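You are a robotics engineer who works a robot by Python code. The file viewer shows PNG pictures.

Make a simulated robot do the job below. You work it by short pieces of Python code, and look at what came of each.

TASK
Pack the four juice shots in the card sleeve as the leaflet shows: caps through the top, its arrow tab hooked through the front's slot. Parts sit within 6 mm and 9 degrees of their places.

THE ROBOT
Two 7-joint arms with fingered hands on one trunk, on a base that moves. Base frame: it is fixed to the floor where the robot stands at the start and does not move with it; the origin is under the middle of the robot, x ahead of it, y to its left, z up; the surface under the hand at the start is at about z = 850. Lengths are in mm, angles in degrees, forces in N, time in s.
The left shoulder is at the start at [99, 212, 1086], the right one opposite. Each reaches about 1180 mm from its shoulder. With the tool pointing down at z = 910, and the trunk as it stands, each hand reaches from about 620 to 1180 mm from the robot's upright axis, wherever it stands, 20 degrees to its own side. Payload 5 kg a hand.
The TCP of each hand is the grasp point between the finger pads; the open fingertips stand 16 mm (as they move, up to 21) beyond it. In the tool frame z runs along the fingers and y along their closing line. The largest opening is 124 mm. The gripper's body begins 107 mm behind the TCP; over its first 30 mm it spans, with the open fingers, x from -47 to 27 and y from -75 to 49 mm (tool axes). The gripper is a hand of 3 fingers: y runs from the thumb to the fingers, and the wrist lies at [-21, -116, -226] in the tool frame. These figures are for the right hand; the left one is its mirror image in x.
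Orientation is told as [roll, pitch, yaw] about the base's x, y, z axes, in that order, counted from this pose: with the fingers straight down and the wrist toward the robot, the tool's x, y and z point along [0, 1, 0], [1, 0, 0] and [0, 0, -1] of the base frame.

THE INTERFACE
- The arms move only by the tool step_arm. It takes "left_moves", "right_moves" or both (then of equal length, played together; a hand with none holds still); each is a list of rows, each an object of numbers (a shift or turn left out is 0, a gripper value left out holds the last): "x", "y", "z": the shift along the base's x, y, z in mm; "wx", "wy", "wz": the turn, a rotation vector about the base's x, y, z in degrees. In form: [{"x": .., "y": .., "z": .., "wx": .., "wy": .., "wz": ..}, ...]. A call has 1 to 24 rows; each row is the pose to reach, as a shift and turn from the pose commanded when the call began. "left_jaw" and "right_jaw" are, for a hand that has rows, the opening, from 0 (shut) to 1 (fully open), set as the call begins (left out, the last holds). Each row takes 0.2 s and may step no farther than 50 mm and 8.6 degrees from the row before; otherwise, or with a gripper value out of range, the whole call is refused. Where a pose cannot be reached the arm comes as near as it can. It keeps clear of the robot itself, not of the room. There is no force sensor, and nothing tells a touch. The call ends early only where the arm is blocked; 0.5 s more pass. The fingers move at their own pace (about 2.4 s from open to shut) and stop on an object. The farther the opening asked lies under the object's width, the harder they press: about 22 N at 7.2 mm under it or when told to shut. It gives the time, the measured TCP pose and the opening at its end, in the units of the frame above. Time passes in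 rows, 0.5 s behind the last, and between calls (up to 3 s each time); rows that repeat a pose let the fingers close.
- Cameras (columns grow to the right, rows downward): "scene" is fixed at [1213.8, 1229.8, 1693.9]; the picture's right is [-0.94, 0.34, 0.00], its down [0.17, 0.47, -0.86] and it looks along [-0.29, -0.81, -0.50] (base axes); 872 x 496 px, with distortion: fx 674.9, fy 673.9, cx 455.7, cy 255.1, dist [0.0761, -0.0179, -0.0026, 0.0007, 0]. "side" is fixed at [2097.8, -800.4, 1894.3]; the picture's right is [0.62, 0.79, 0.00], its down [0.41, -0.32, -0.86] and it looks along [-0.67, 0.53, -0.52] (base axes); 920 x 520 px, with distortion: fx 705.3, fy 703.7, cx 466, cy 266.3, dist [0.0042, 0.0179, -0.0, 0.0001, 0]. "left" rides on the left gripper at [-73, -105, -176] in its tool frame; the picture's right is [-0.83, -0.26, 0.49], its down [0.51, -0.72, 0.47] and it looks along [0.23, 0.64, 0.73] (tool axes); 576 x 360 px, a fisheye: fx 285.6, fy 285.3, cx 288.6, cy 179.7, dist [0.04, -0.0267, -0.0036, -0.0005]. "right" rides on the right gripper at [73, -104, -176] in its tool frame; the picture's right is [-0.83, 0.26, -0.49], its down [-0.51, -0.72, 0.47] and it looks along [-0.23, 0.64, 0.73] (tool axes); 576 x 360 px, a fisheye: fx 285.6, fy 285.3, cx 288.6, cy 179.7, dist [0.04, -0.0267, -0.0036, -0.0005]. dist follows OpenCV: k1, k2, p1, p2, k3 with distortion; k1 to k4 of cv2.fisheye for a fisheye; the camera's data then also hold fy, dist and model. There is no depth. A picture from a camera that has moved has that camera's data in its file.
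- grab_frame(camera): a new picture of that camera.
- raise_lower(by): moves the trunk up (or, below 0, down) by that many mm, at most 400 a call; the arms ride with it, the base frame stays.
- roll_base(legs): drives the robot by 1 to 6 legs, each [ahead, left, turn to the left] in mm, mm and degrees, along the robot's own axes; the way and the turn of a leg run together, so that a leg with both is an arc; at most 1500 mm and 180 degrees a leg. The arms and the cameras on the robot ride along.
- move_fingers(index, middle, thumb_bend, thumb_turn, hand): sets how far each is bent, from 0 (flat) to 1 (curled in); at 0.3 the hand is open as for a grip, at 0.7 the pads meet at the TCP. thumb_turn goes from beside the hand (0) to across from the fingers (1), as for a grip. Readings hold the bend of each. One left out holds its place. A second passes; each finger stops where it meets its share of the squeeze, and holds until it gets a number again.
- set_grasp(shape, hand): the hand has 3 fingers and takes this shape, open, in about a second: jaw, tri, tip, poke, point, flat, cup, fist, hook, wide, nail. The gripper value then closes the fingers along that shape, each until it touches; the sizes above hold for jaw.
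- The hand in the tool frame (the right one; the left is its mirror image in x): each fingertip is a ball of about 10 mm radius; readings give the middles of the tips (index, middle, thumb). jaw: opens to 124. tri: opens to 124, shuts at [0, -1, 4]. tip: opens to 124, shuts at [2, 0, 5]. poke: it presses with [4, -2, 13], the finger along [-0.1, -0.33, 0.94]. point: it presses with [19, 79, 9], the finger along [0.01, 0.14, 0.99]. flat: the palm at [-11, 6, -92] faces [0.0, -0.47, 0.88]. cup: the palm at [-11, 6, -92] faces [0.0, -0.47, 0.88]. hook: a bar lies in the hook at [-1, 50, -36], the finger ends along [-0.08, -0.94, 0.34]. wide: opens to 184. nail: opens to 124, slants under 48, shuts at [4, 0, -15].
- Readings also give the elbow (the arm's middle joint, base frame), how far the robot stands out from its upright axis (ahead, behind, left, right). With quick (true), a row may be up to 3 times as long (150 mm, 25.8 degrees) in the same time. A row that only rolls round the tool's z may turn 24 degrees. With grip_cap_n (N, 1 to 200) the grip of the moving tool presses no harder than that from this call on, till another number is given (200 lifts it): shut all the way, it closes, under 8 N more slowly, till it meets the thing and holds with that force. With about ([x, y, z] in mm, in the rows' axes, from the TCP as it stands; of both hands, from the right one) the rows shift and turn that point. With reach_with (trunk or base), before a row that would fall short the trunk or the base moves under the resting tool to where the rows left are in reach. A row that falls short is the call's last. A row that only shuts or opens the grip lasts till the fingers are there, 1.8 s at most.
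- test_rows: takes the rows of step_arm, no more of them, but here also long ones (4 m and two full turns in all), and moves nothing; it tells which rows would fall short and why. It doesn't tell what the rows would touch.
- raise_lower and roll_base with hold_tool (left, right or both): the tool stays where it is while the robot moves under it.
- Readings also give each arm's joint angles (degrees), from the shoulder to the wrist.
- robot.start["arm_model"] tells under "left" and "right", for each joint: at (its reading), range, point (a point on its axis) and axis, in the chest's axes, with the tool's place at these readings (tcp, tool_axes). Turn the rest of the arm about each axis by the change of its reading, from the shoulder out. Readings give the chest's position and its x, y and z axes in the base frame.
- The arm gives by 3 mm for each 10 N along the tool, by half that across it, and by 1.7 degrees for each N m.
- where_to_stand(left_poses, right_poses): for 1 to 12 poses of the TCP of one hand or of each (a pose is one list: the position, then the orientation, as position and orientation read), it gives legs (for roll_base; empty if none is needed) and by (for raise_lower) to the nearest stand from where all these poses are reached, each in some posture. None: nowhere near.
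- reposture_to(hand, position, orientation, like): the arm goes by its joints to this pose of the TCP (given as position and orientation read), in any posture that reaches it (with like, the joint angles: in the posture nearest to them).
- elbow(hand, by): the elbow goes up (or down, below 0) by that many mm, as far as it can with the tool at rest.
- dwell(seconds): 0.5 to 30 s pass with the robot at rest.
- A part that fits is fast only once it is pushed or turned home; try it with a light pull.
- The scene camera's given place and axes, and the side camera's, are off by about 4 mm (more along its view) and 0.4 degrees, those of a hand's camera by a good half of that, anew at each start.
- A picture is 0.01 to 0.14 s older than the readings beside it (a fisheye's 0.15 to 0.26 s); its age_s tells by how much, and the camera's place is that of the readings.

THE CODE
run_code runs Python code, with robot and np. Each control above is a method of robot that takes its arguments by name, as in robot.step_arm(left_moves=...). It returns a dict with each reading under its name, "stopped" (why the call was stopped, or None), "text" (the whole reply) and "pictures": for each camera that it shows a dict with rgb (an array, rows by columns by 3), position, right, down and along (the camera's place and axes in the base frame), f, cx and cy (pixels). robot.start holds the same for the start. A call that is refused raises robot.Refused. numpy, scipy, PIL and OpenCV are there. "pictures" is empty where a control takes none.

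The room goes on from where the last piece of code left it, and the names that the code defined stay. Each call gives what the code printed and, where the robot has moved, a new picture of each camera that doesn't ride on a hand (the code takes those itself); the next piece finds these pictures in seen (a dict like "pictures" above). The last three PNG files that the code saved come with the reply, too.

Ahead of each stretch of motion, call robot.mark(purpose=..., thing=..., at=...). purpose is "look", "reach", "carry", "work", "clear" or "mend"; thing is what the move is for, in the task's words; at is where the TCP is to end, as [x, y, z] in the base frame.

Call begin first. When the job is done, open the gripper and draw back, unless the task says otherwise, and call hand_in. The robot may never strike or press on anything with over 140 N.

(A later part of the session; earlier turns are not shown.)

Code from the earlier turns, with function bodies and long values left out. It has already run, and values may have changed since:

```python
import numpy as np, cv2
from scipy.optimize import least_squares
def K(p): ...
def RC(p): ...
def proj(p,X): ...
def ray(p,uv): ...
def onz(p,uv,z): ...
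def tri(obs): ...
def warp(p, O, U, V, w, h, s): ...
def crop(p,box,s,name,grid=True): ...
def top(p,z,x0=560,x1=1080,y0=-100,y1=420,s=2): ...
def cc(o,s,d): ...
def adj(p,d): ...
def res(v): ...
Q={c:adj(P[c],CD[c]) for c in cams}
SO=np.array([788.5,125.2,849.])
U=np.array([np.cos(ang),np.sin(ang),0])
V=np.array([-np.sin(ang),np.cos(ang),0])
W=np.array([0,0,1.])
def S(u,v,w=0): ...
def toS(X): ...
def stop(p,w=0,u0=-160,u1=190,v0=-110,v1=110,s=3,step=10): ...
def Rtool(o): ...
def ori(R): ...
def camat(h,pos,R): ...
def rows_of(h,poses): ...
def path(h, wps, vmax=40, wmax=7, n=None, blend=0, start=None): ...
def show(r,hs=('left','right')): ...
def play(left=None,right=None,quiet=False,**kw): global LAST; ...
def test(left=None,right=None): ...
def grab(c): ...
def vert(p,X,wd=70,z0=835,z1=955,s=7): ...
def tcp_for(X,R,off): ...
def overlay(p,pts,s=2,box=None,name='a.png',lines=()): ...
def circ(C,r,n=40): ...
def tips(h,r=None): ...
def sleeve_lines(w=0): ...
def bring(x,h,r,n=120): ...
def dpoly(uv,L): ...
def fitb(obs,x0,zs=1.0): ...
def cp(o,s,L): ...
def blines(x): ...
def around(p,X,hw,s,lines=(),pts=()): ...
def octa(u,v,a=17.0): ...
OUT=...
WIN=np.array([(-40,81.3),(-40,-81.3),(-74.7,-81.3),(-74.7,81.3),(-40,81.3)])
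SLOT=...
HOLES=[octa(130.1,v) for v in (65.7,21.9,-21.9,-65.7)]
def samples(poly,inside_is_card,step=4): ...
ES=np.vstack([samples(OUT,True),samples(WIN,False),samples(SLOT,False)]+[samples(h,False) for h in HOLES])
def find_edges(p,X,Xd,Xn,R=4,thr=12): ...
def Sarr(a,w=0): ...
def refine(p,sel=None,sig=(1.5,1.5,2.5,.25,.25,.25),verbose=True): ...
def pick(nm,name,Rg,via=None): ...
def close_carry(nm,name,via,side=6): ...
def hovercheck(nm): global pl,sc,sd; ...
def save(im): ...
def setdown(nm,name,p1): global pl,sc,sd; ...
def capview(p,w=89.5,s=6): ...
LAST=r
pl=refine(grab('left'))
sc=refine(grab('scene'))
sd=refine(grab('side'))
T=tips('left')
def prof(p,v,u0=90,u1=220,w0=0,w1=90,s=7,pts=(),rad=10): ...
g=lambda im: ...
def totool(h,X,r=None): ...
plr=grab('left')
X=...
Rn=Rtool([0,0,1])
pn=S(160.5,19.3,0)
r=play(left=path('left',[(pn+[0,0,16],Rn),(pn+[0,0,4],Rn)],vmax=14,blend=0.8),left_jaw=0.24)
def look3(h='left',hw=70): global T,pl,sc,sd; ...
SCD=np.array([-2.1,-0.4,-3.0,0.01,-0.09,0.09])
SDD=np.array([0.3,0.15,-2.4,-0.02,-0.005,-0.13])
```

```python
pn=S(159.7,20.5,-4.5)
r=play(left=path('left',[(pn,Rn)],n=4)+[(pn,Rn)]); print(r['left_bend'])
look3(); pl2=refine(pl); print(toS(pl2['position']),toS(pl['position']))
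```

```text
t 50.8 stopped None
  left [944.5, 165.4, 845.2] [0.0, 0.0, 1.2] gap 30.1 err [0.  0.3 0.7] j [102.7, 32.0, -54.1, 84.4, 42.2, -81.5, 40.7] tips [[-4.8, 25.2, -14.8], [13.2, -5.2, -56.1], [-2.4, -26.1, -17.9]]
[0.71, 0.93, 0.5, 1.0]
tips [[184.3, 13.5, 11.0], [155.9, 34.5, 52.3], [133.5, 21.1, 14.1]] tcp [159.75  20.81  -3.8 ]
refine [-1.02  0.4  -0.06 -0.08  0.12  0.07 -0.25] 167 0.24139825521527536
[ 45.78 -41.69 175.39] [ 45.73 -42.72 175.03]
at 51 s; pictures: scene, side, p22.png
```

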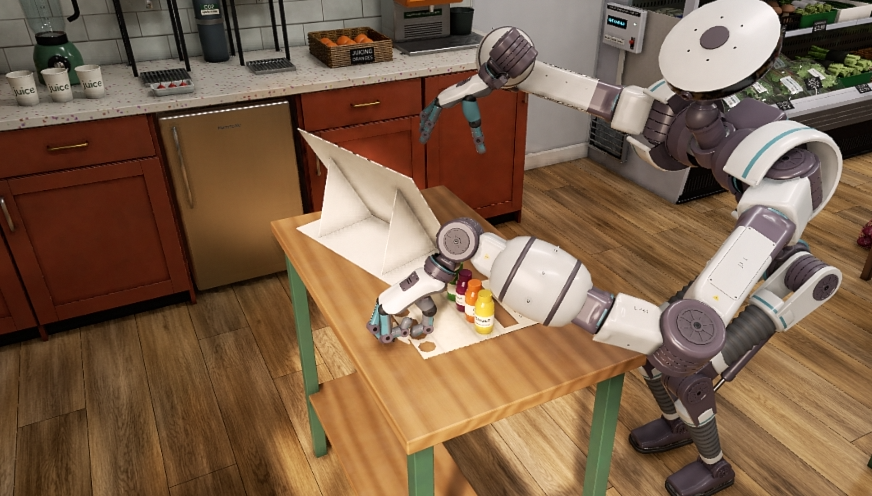

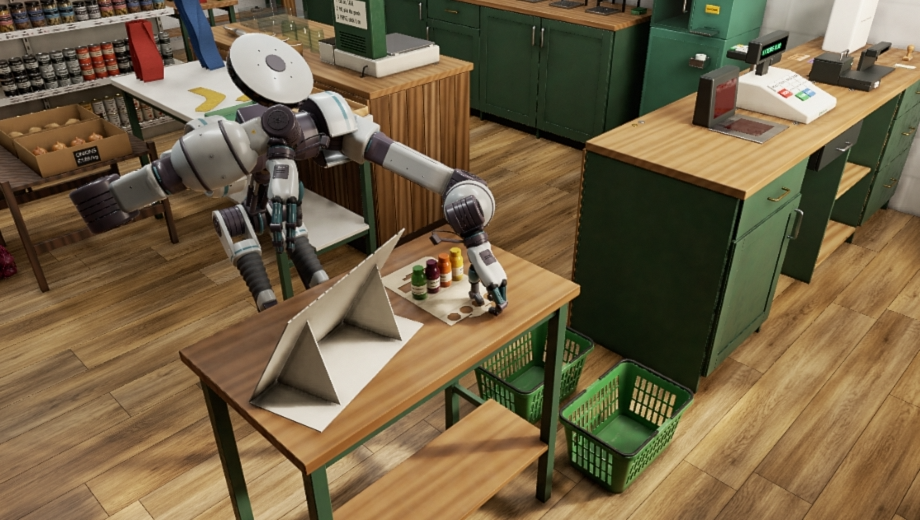

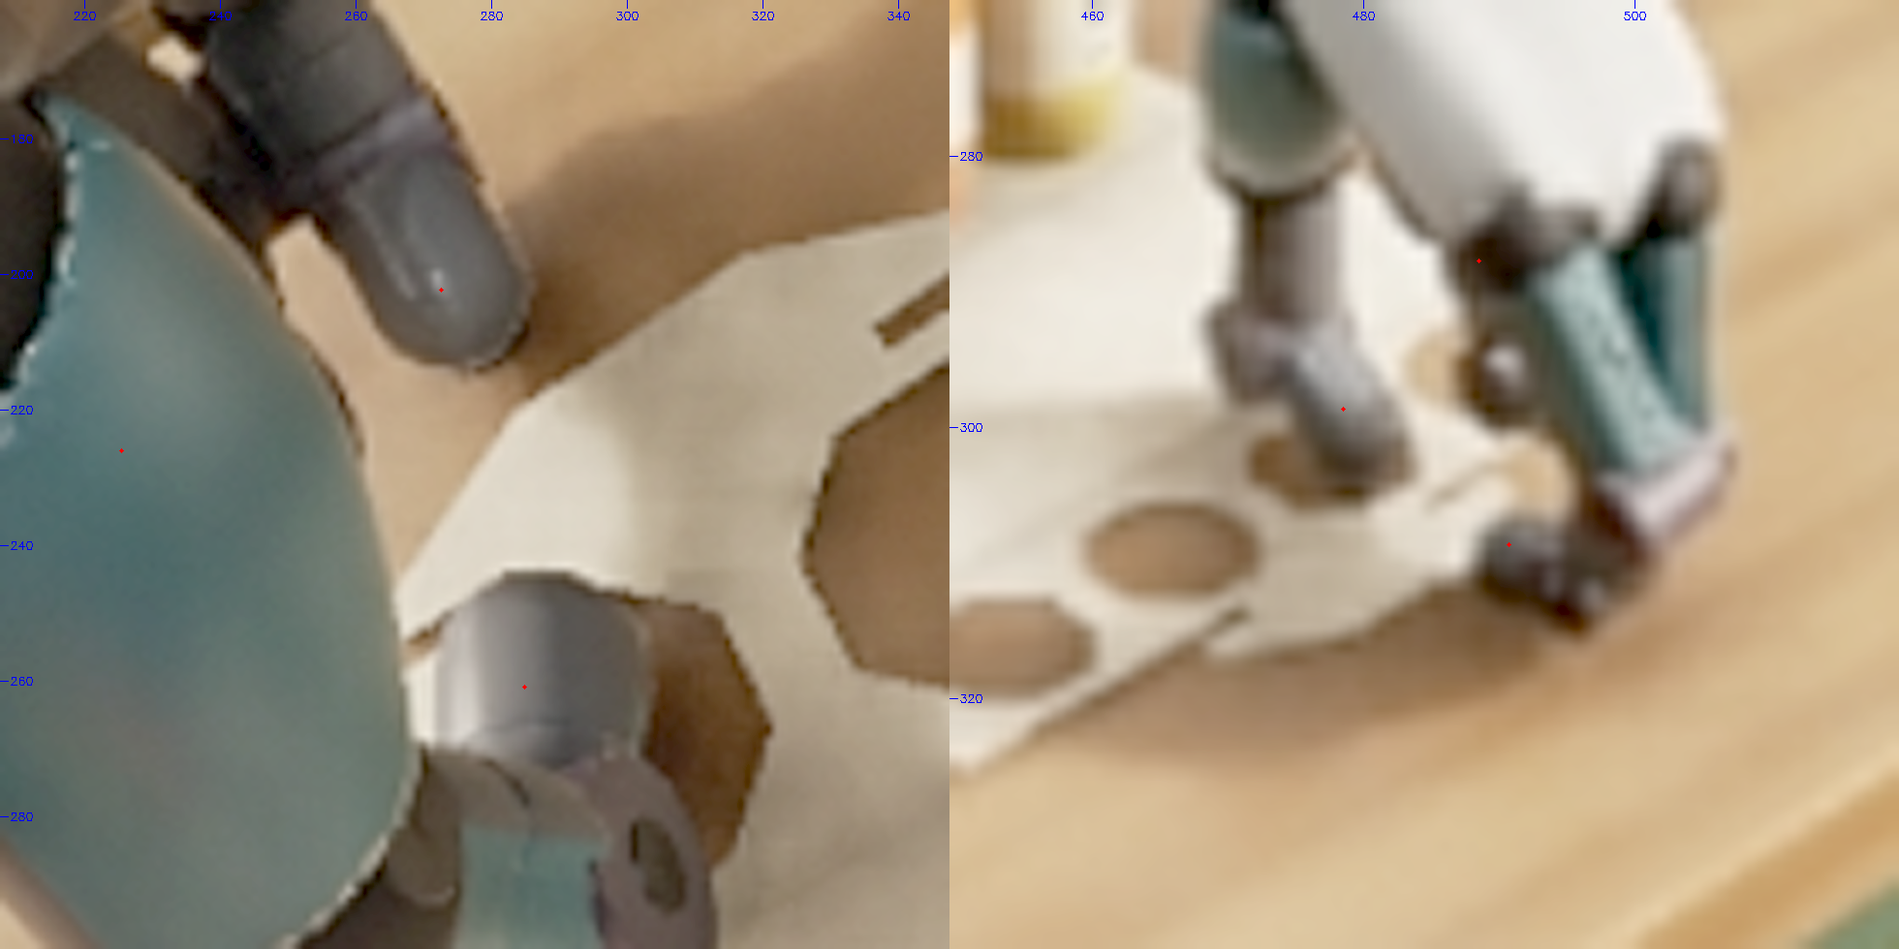

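```python
prev=pl; prev2=pl2
pn=S(159.7,20.5,-7)
r=play(left=[(pn,Rn),(pn,Rn)]); print(r['left_bend'])
look3(); pl2=refine(pl); print(toS(pl2['position']),toS(pl['position']))
def shift(a,b,box):
    x0,y0,x1,y1=box; A=cv2.cvtColor(a['rgb'],cv2.COLOR_RGB2GRAY).astype(np.float32); B=cv2.cvtColor(b['rgb'],cv2.COLOR_RGB2GRAY).astype(np.float32)
    M=np.array([[1,0,x0],[0,1,y0]],np.float32)
    c,M=cv2.findTransformECC(A[y0:y1,x0:x1].copy(),B,M,cv2.MOTION_TRANSLATION,(3,100,1e-6),None,1); return np.round(M[:,2]-[x0,y0],2),round(c,3)
print('index',shift(prev,pl,(255,185,283,216)),'thumb',shift(prev,pl,(274,250,300,290)),'card',shift(prev,pl,(320,195,370,270)))
q=dict(prev2); q['position']=q['position']+[0,0,-1]; print('card px per mm down',proj(q,S(140,-22))-proj(prev2,S(140,-22)))
```

```text
t 51.6 stopped None
  left [944.4, 164.2, 845.9] [0.1, -0.1, 1.2] gap 30.4 err [-0.1 -0.9  3.9] j [102.6, 32.0, -54.0, 84.3, 42.1, -81.3, 40.7] tips [[-3.7, 23.6, -15.0], [13.2, -5.2, -56.1], [-2.4, -26.1, -17.9]]
[0.71, 0.93, 0.5, 1.0]
tips [[182.6, 13.5, 11.9], [155.6, 33.2, 53.0], [133.3, 19.9, 14.8]] tcp [159.5   19.63  -3.1 ]
refine [-1.82  0.64  0.09 -0.07  0.13  0.13 -0.25] 167 0.24965860662395012
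[ 46.28 -41.72 173.86] [ 46.02 -43.56 173.33]
index (array([-0.03,  0.05]), 0.991) thumb (array([ 0.06, -0.06]), 0.999) card (array([-0.68,  0.44]), 0.981)
card px per mm down [[-0.48 -0.5 ]]
at 52 s; pictures: scene, side, p23.png
```

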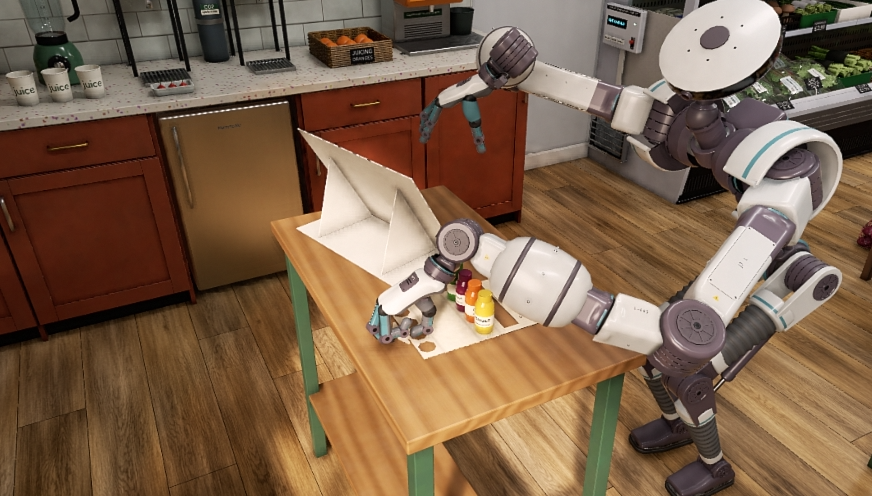

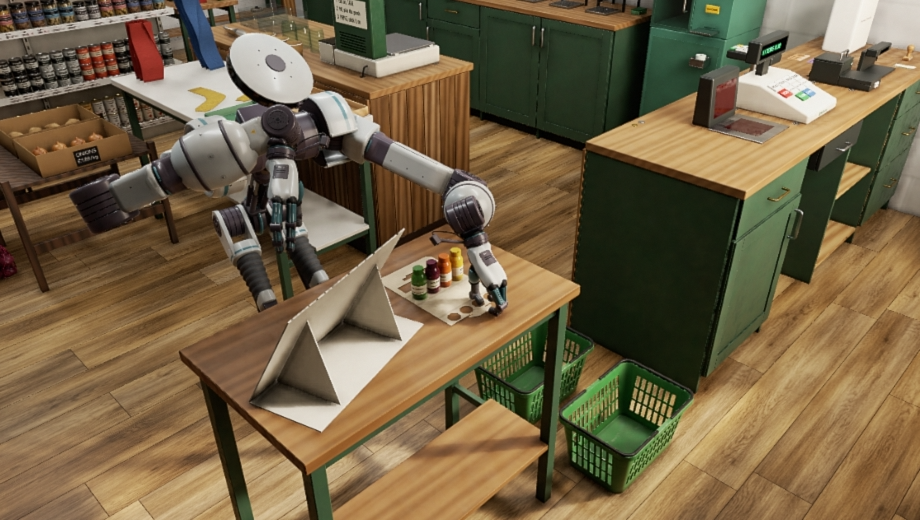

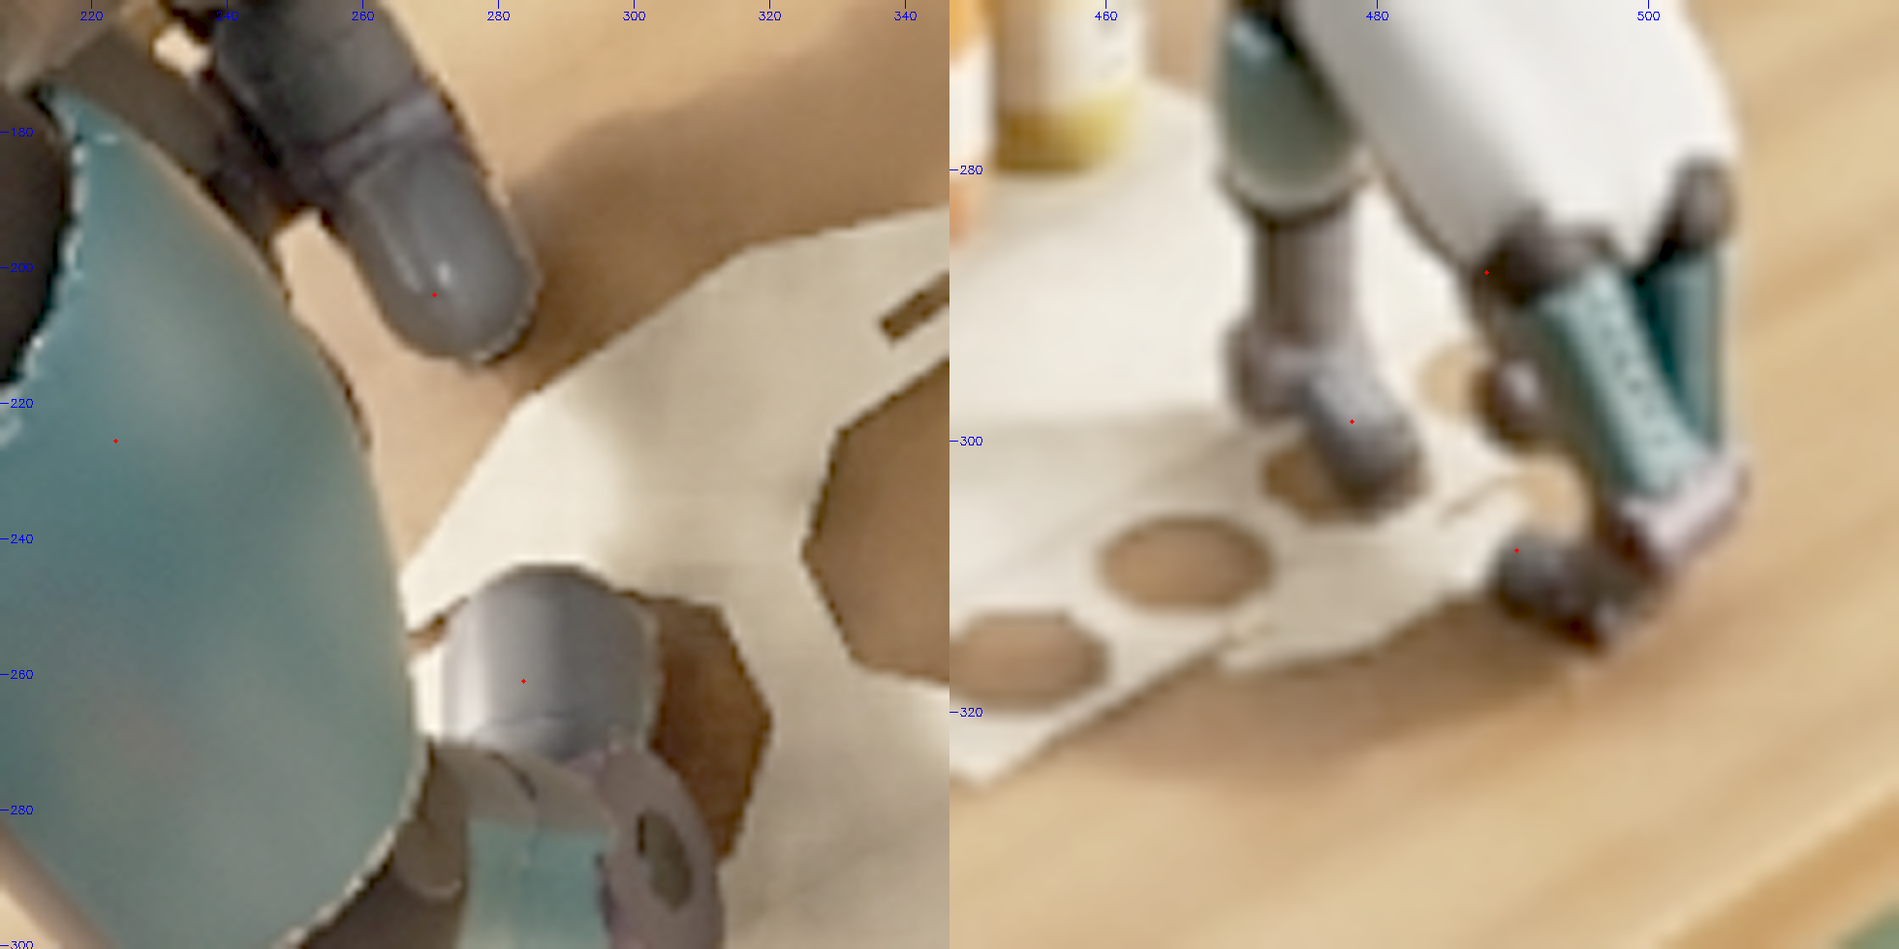

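```python
pn=S(159.7,20.5,-6.5)
robot.mark(purpose='work',thing="the sleeve's back and top",at=S(60,20,125).tolist())
r=play(left=[(pn,Rn)],left_jaw=0.0,grip_cap_n=6); print(r['left_bend'])
look3()
save(g(around(sc,T[[0,2]].mean(0),40,12,pts=T)))
```

```text
t 53.4 stopped None
  left [943.7, 165.2, 844.8] [0.0, -0.1, 1.2] gap 17.8 err [-0.8  0.1  2.3] j [102.6, 32.1, -54.0, 84.4, 42.1, -81.4, 40.8] tips [[-5.1, 16.8, -13.7], [12.5, -5.1, -63.8], [-3.4, -23.2, -16.2]]
[0.73, 0.97, 0.5, 1.0]
tips [[175.1, 13.9, 9.5], [155.0, 33.7, 59.6], [135.5, 19.7, 12.0]] tcp [158.93  20.7   -4.2 ]
at 53 s; pictures: scene, side, p24.png, p25.png
```

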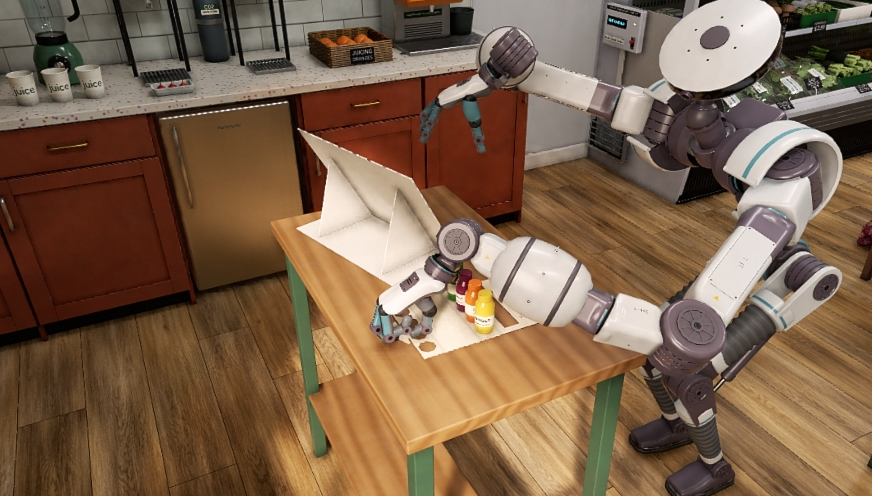

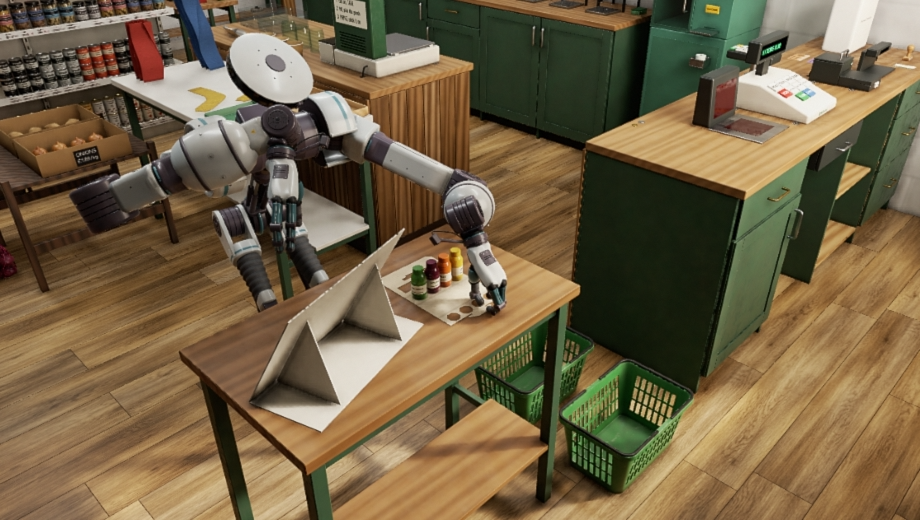

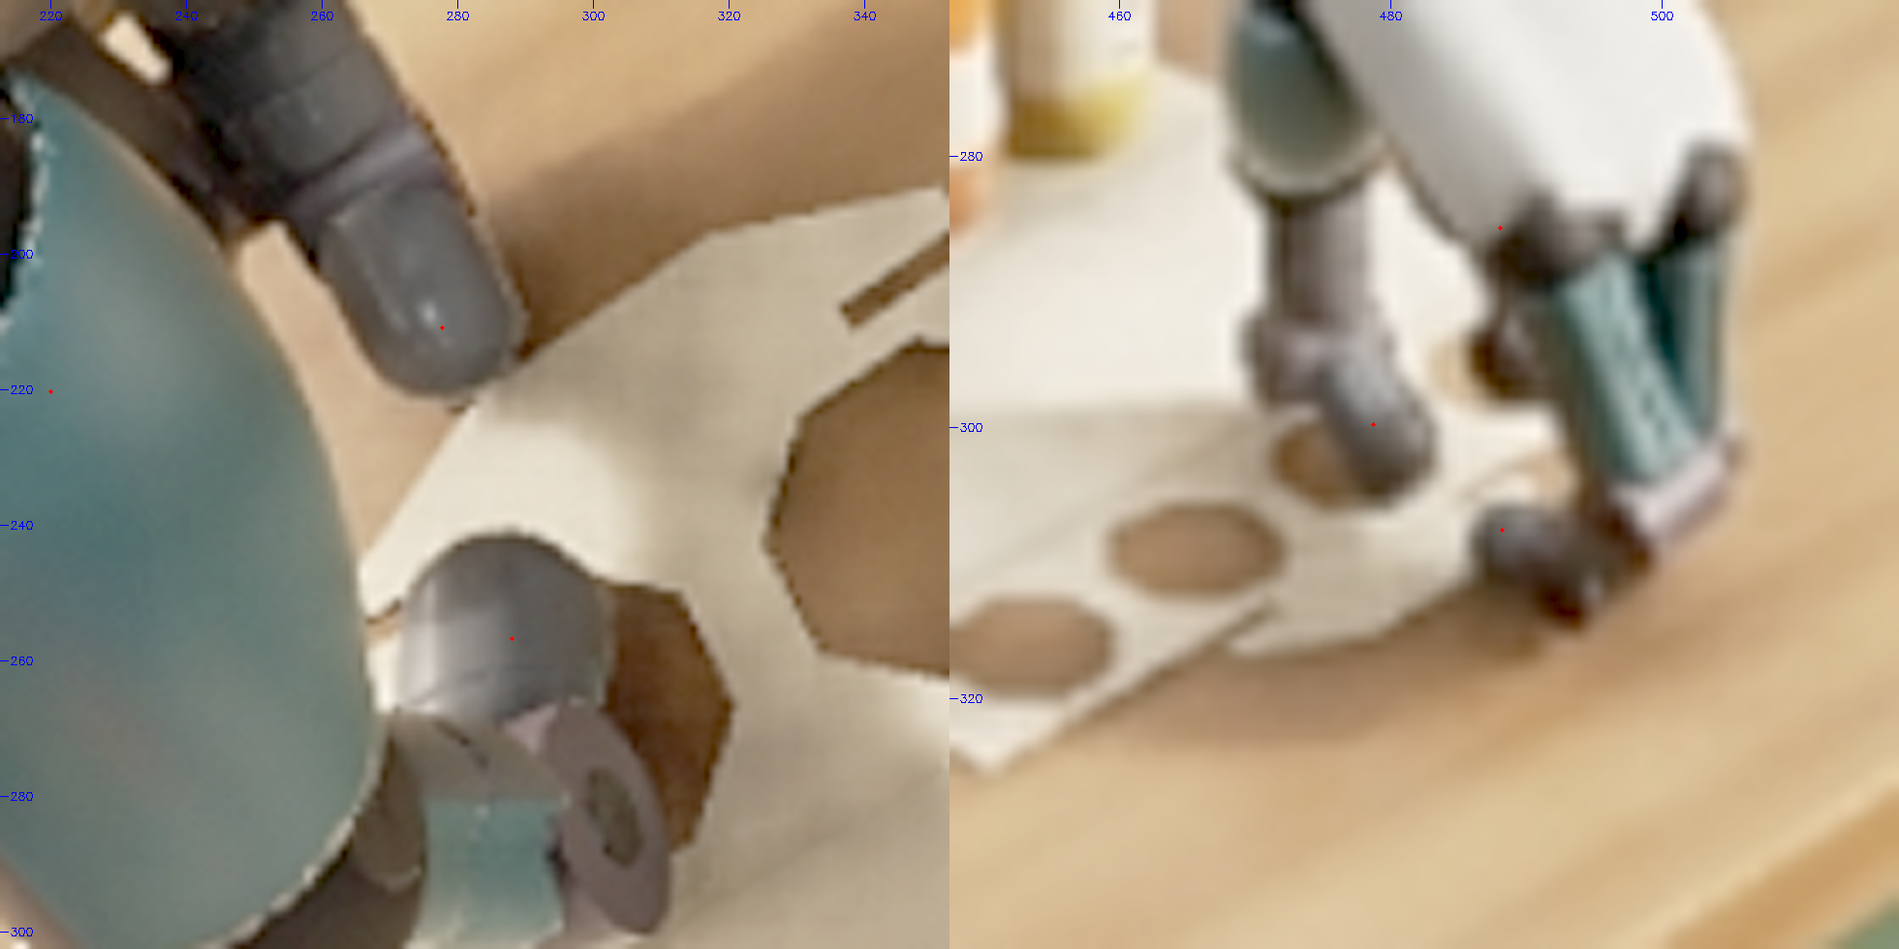

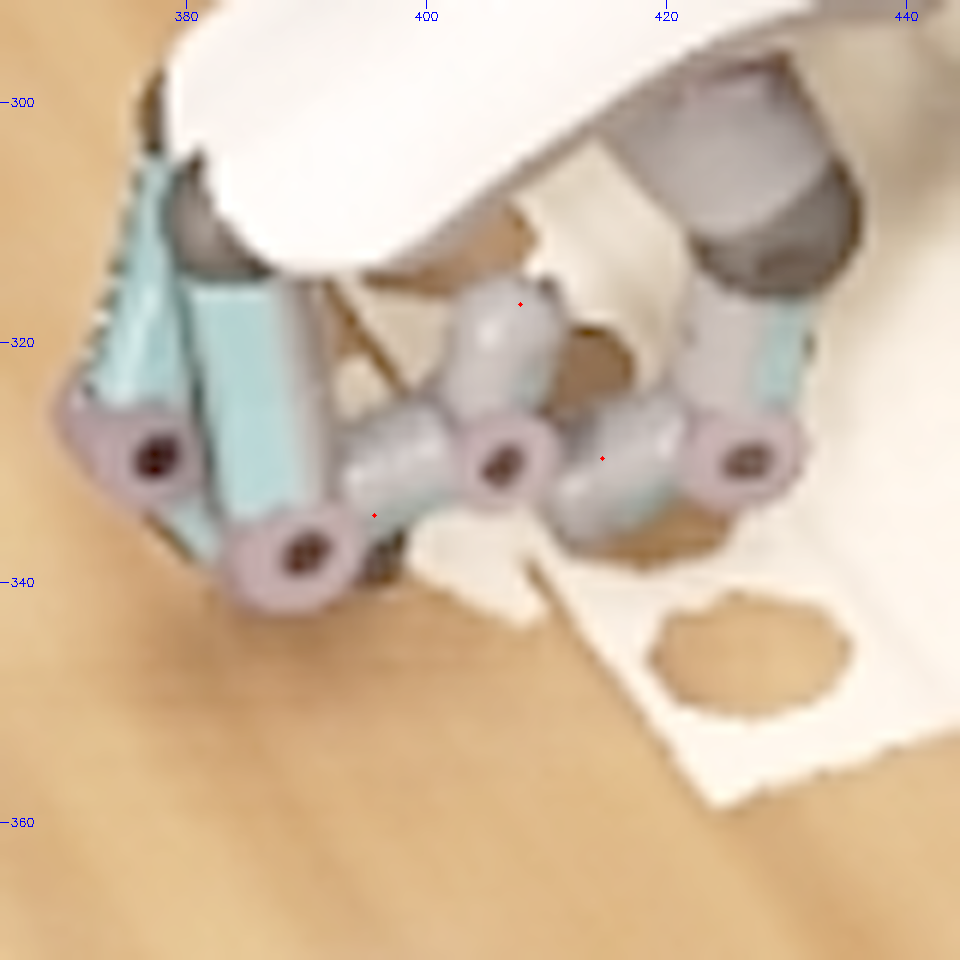

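```python
def arc(th,rad=135.2,v=20.5,R=None):
    R=Rn if R is None else R
    t=np.radians(th); return (S(24.5+rad*np.cos(t),v,-0.5+rad*np.sin(t))-R@np.array([0,0,-4.]),R)
r=play(left=[arc(t) for t in (1,3,6,9,12)]); print(r['left_bend'])
look3()
save(g(around(sc,S(60,0,30),90,8,pts=T)))
```

```text
t 54.9 stopped None
  left [941.9, 165.1, 872.9] [0.1, 0.0, 1.2] gap 11.4 err [0.3 0.4 0.3] j [104.2, 31.9, -53.1, 84.9, 43.0, -83.8, 40.3] tips [[-5.9, 10.1, -15.7], [13.7, -2.6, -71.9], [-2.9, -18.1, -17.6]]
[0.75, 1.0, 0.5, 1.0]
tips [[166.6, 13.9, 39.6], [155.9, 34.6, 95.8], [138.8, 19.7, 41.5]] tcp [157.13  20.83  23.9 ]
at 55 s; pictures: scene, side, p26.png, p27.png
```

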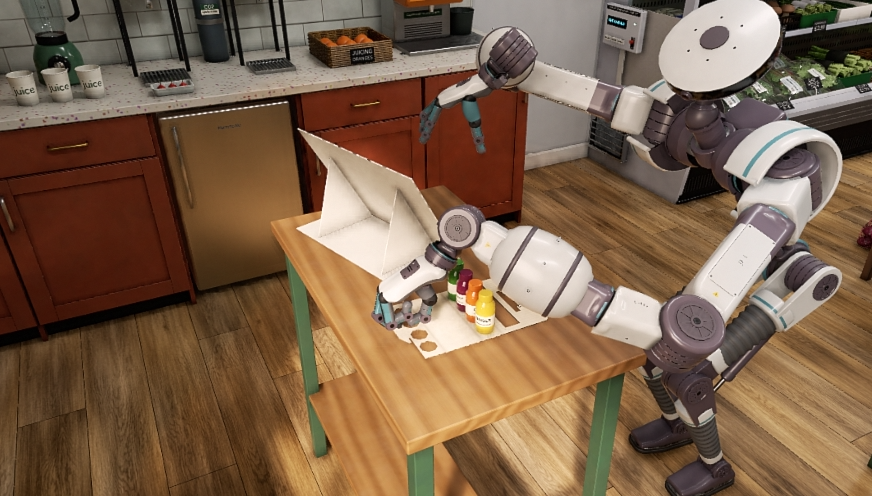

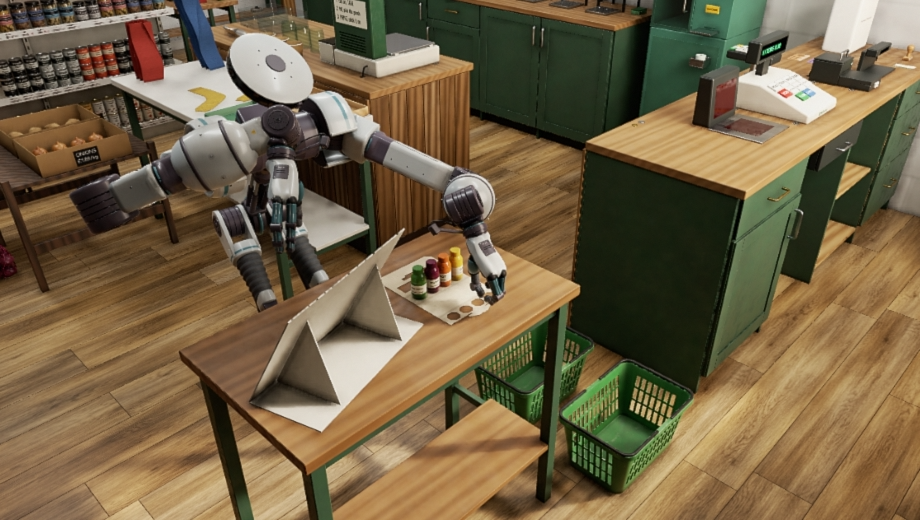

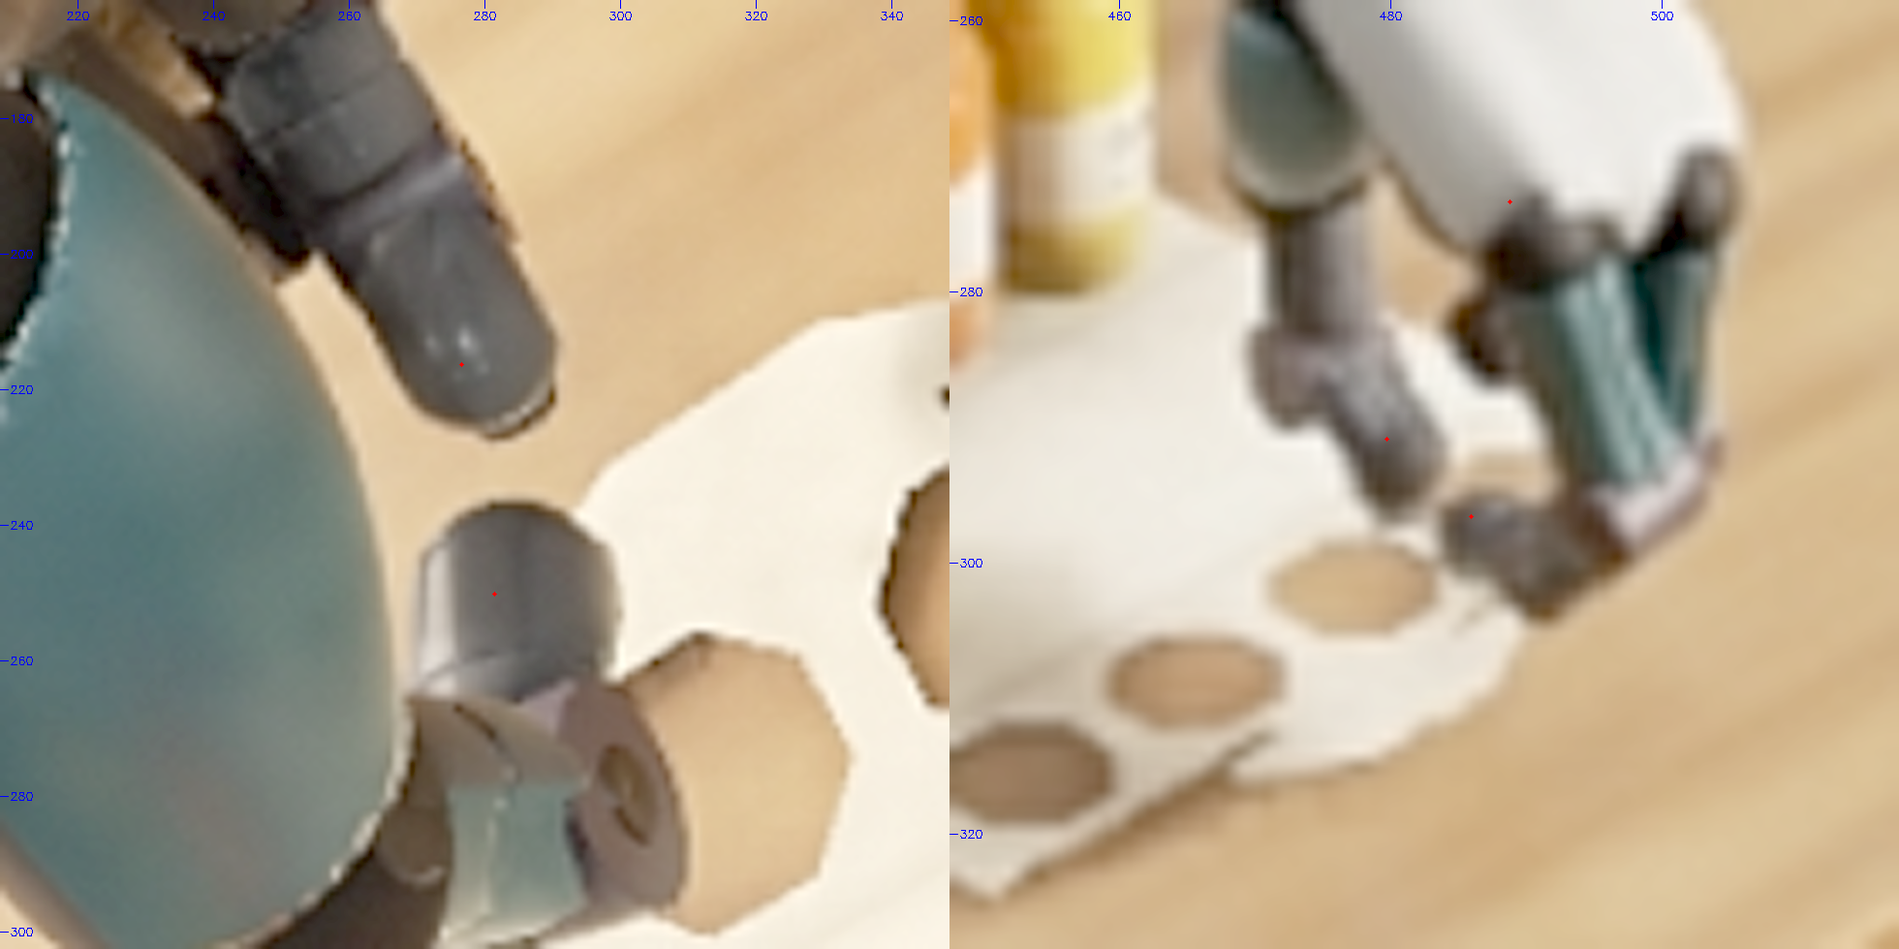

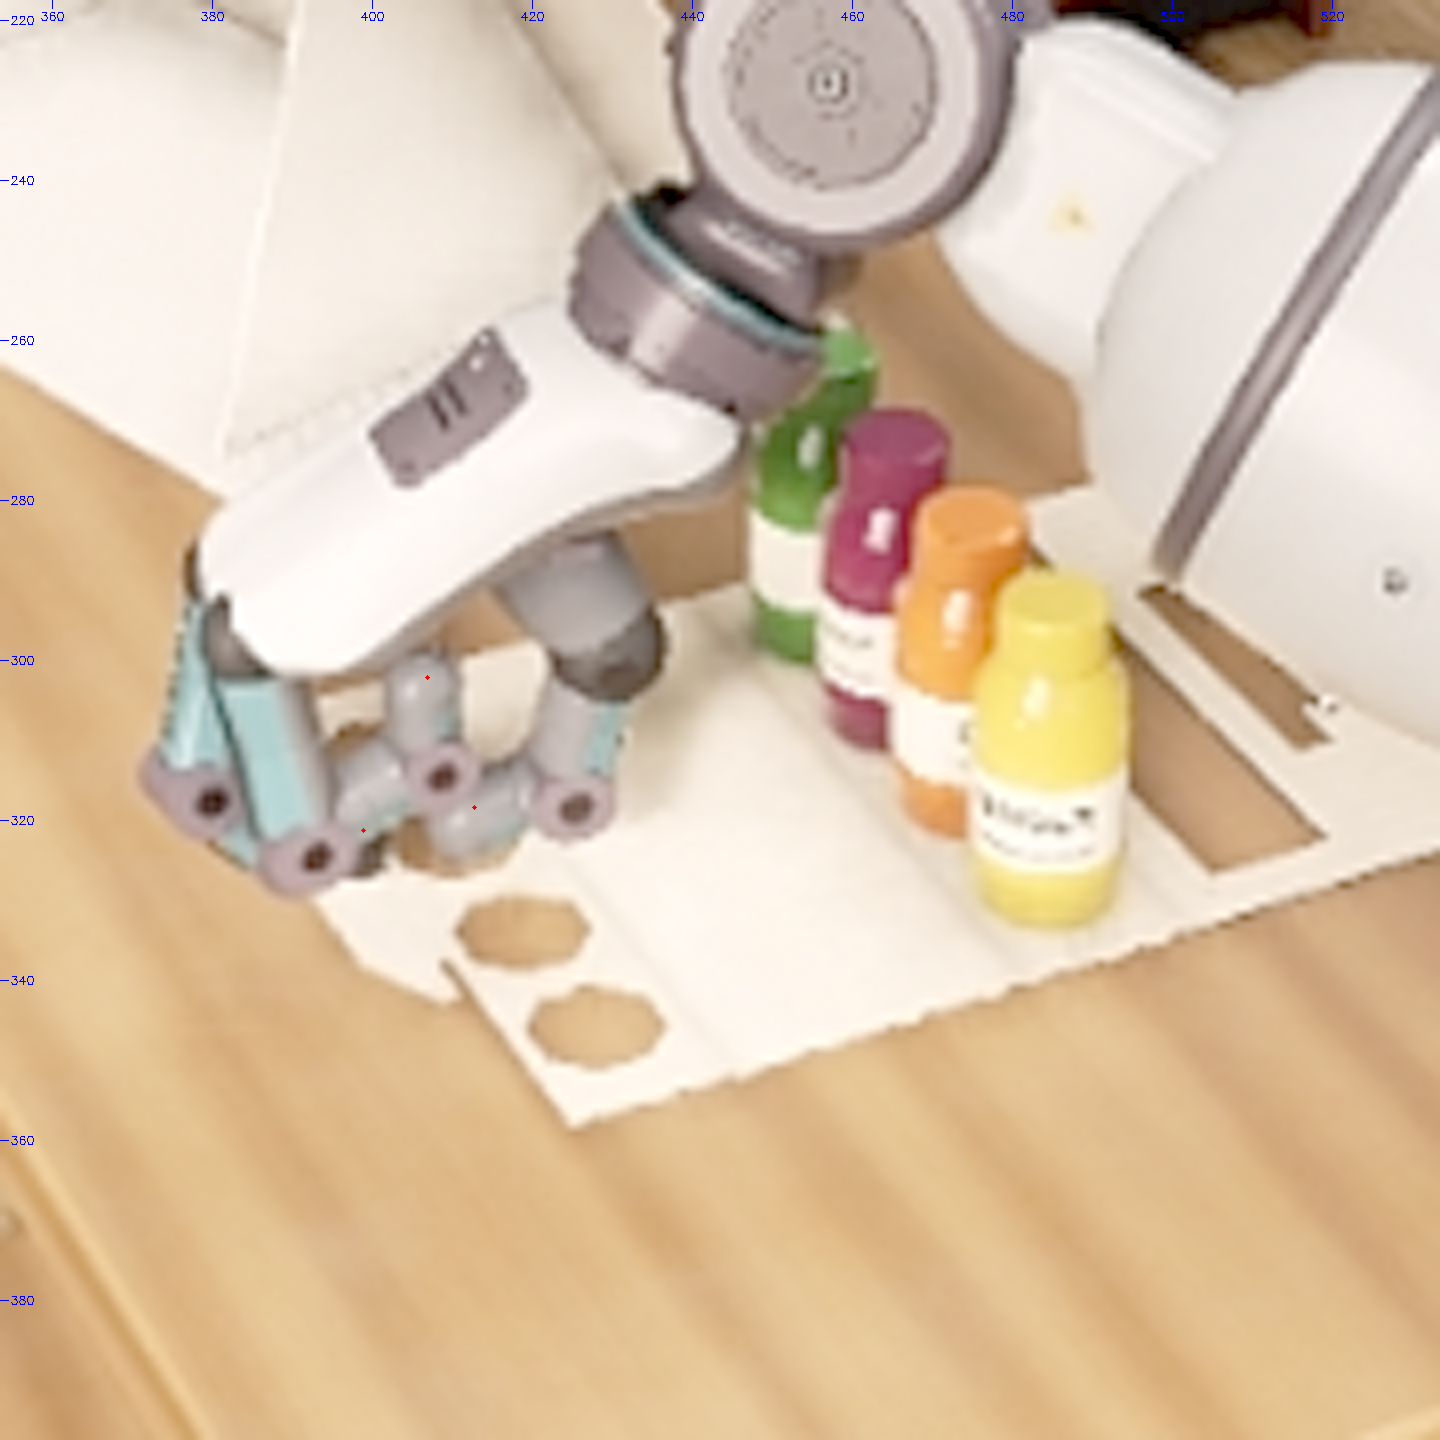

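```python
UF,UB,UT=-22.5,24.5,107.0
def smodel(a,st):
    # a: (n,2) flat coords; st: du,dv,dyaw,front,back,top (deg)
    a=np.atleast_2d(np.array(a,float)); u=a[:,0].copy(); v=a[:,1]; w=np.zeros(len(a)); u0=a[:,0]
    f,b,t=np.radians(st[3:6])
    m=u0<UF; u[m]=UF-(UF-u0[m])*np.cos(f); w[m]=(UF-u0[m])*np.sin(f)
    m=(u0>UB)&(u0<=UT); u[m]=UB+(u0[m]-UB)*np.cos(b); w[m]=(u0[m]-UB)*np.sin(b)
    m=u0>UT; u[m]=UB+(UT-UB)*np.cos(b)+(u0[m]-UT)*np.cos(b+t); w[m]=(UT-UB)*np.sin(b)+(u0[m]-UT)*np.sin(b+t)
    c,s=np.cos(np.radians(st[2])),np.sin(np.radians(st[2]))
    return SO+np.outer(c*u-s*v+st[0],U)+np.outer(s*u+c*v+st[1],V)+np.outer(w,W)
def dens(poly,n=14): return np.vstack([a+(b-a)*np.linspace(0,1,n)[:,None] for a,b in zip(poly[:-1],poly[1:])])
OUT2=np.array([(-131,98.3),(UF,98.3),(UB,98.3),(UT,98.3)]+[tuple(x) for x in OUT[1:13]]+[(UT,-98.3),(UB,-98.3),(UF,-98.3)]+[tuple(x) for x in OUT[13:]])
def slines(st): return [smodel(dens(q),st) for q in [OUT2,WIN,SLOT]+HOLES+[np.array([(u,98.3),(u,-98.3)]) for u in (UF,UB,UT)]]
def fitsleeve(ps,st0,free=(0,1,2),sel=None,Rs=(3,2,2),thr=10):
    E=ES if sel is None else ES[sel]; st=np.array(st0,float); free=list(free)
    for R in Rs:
        dat=[(p,)+find_edges(p,smodel(E[:,:2],st),smodel(E[:,:2]+E[:,2:4],st),smodel(E[:,:2]+E[:,4:6],st),R,thr) for p in ps]
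        def f(x):
            s=st.copy(); s[free]=x; X=smodel(E[:,:2],s)
            return np.concatenate([((proj(p,X[ok])-e[ok])*n[ok]).sum(1)/0.3 for p,e,n,ok in dat])
        s=least_squares(f,st[free],loss='cauchy'); st[free]=s.x
    print('sleeve',st.round(2),[int(d[3].sum()) for d in dat],round(np.median(np.abs(s.fun))*.3,2)); return st
s0=fitsleeve([adj(Q['scene'],SCD),adj(Q['side'],SDD)],np.zeros(6),free=range(6))
ST=fitsleeve([sc,sd],np.zeros(6),free=range(6))
print(fitsleeve([sc,sd],np.zeros(6)))
```

```text
sleeve [ 0.02 -0.05  0.05  0.04 -0.26  1.21] [480, 463] 0.12
sleeve [-2.17  0.24  0.2   0.25 -0.25  2.36] [345, 378] 0.13
sleeve [-2.66  0.15  0.17  0.    0.    0.  ] [351, 377] 0.25
[-2.66  0.15  0.17  0.    0.    0.  ]
at 55 s; pictures: none, as the robot has not moved
```

```python
robot.mark(purpose='mend',thing="the sleeve's arrow tab",at=S(159.7,20.5,-6.5).tolist())
pn=S(159.7,20.5,-6.5)
r=play(left=[(pn+[0,0,w],Rn) for w in (24,16,9,4,1.5,0)],left_jaw=0.22,grip_cap_n=10); print(r['left_bend'])
pa=grab('left')
r=play(left=[(pn,Rn)]*4,left_jaw=0.0,grip_cap_n=10); print(r['left_bend'])
look3()
save(np.hstack([g(crop(pa,(250,180,340,290),9,None)),g(crop(pl,(250,180,340,290),9,None))]))
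ST=fitsleeve([sc,sd],ST,free=range(6))
```

```text
t 56.6 stopped None
  left [943.7, 166.6, 846.2] [0.1, 0.0, 1.2] gap 27.5 err [-0.8  1.5  3.7] j [102.8, 32.1, -54.3, 84.3, 42.3, -81.3, 40.7] tips [[-5.1, 24.0, -14.9], [12.8, -3.9, -56.4], [-3.0, -23.9, -16.8]]
[0.71, 0.93, 0.5, 1.0]
t 58.7 stopped None
  left [943.4, 166.1, 846.1] [0.1, 0.0, 1.2] gap 4.8 err [-1.1  1.   3.6] j [102.8, 32.1, -54.2, 84.3, 42.3, -81.4, 40.8] tips [[-5.1, 14.7, -14.3], [12.8, -3.9, -56.4], [-1.5, -7.5, -16.8]]
[0.74, 0.93, 0.56, 1.0]
tips [[172.8, 15.0, 11.4], [156.2, 34.7, 53.5], [151.1, 20.9, 13.9]] tcp [158.74  21.63  -2.9 ]
sleeve [-2.11  0.25  0.21  0.25 -0.36  1.36] [288, 352] 0.13
at 59 s; pictures: scene, side, p28.png, p29.png
```

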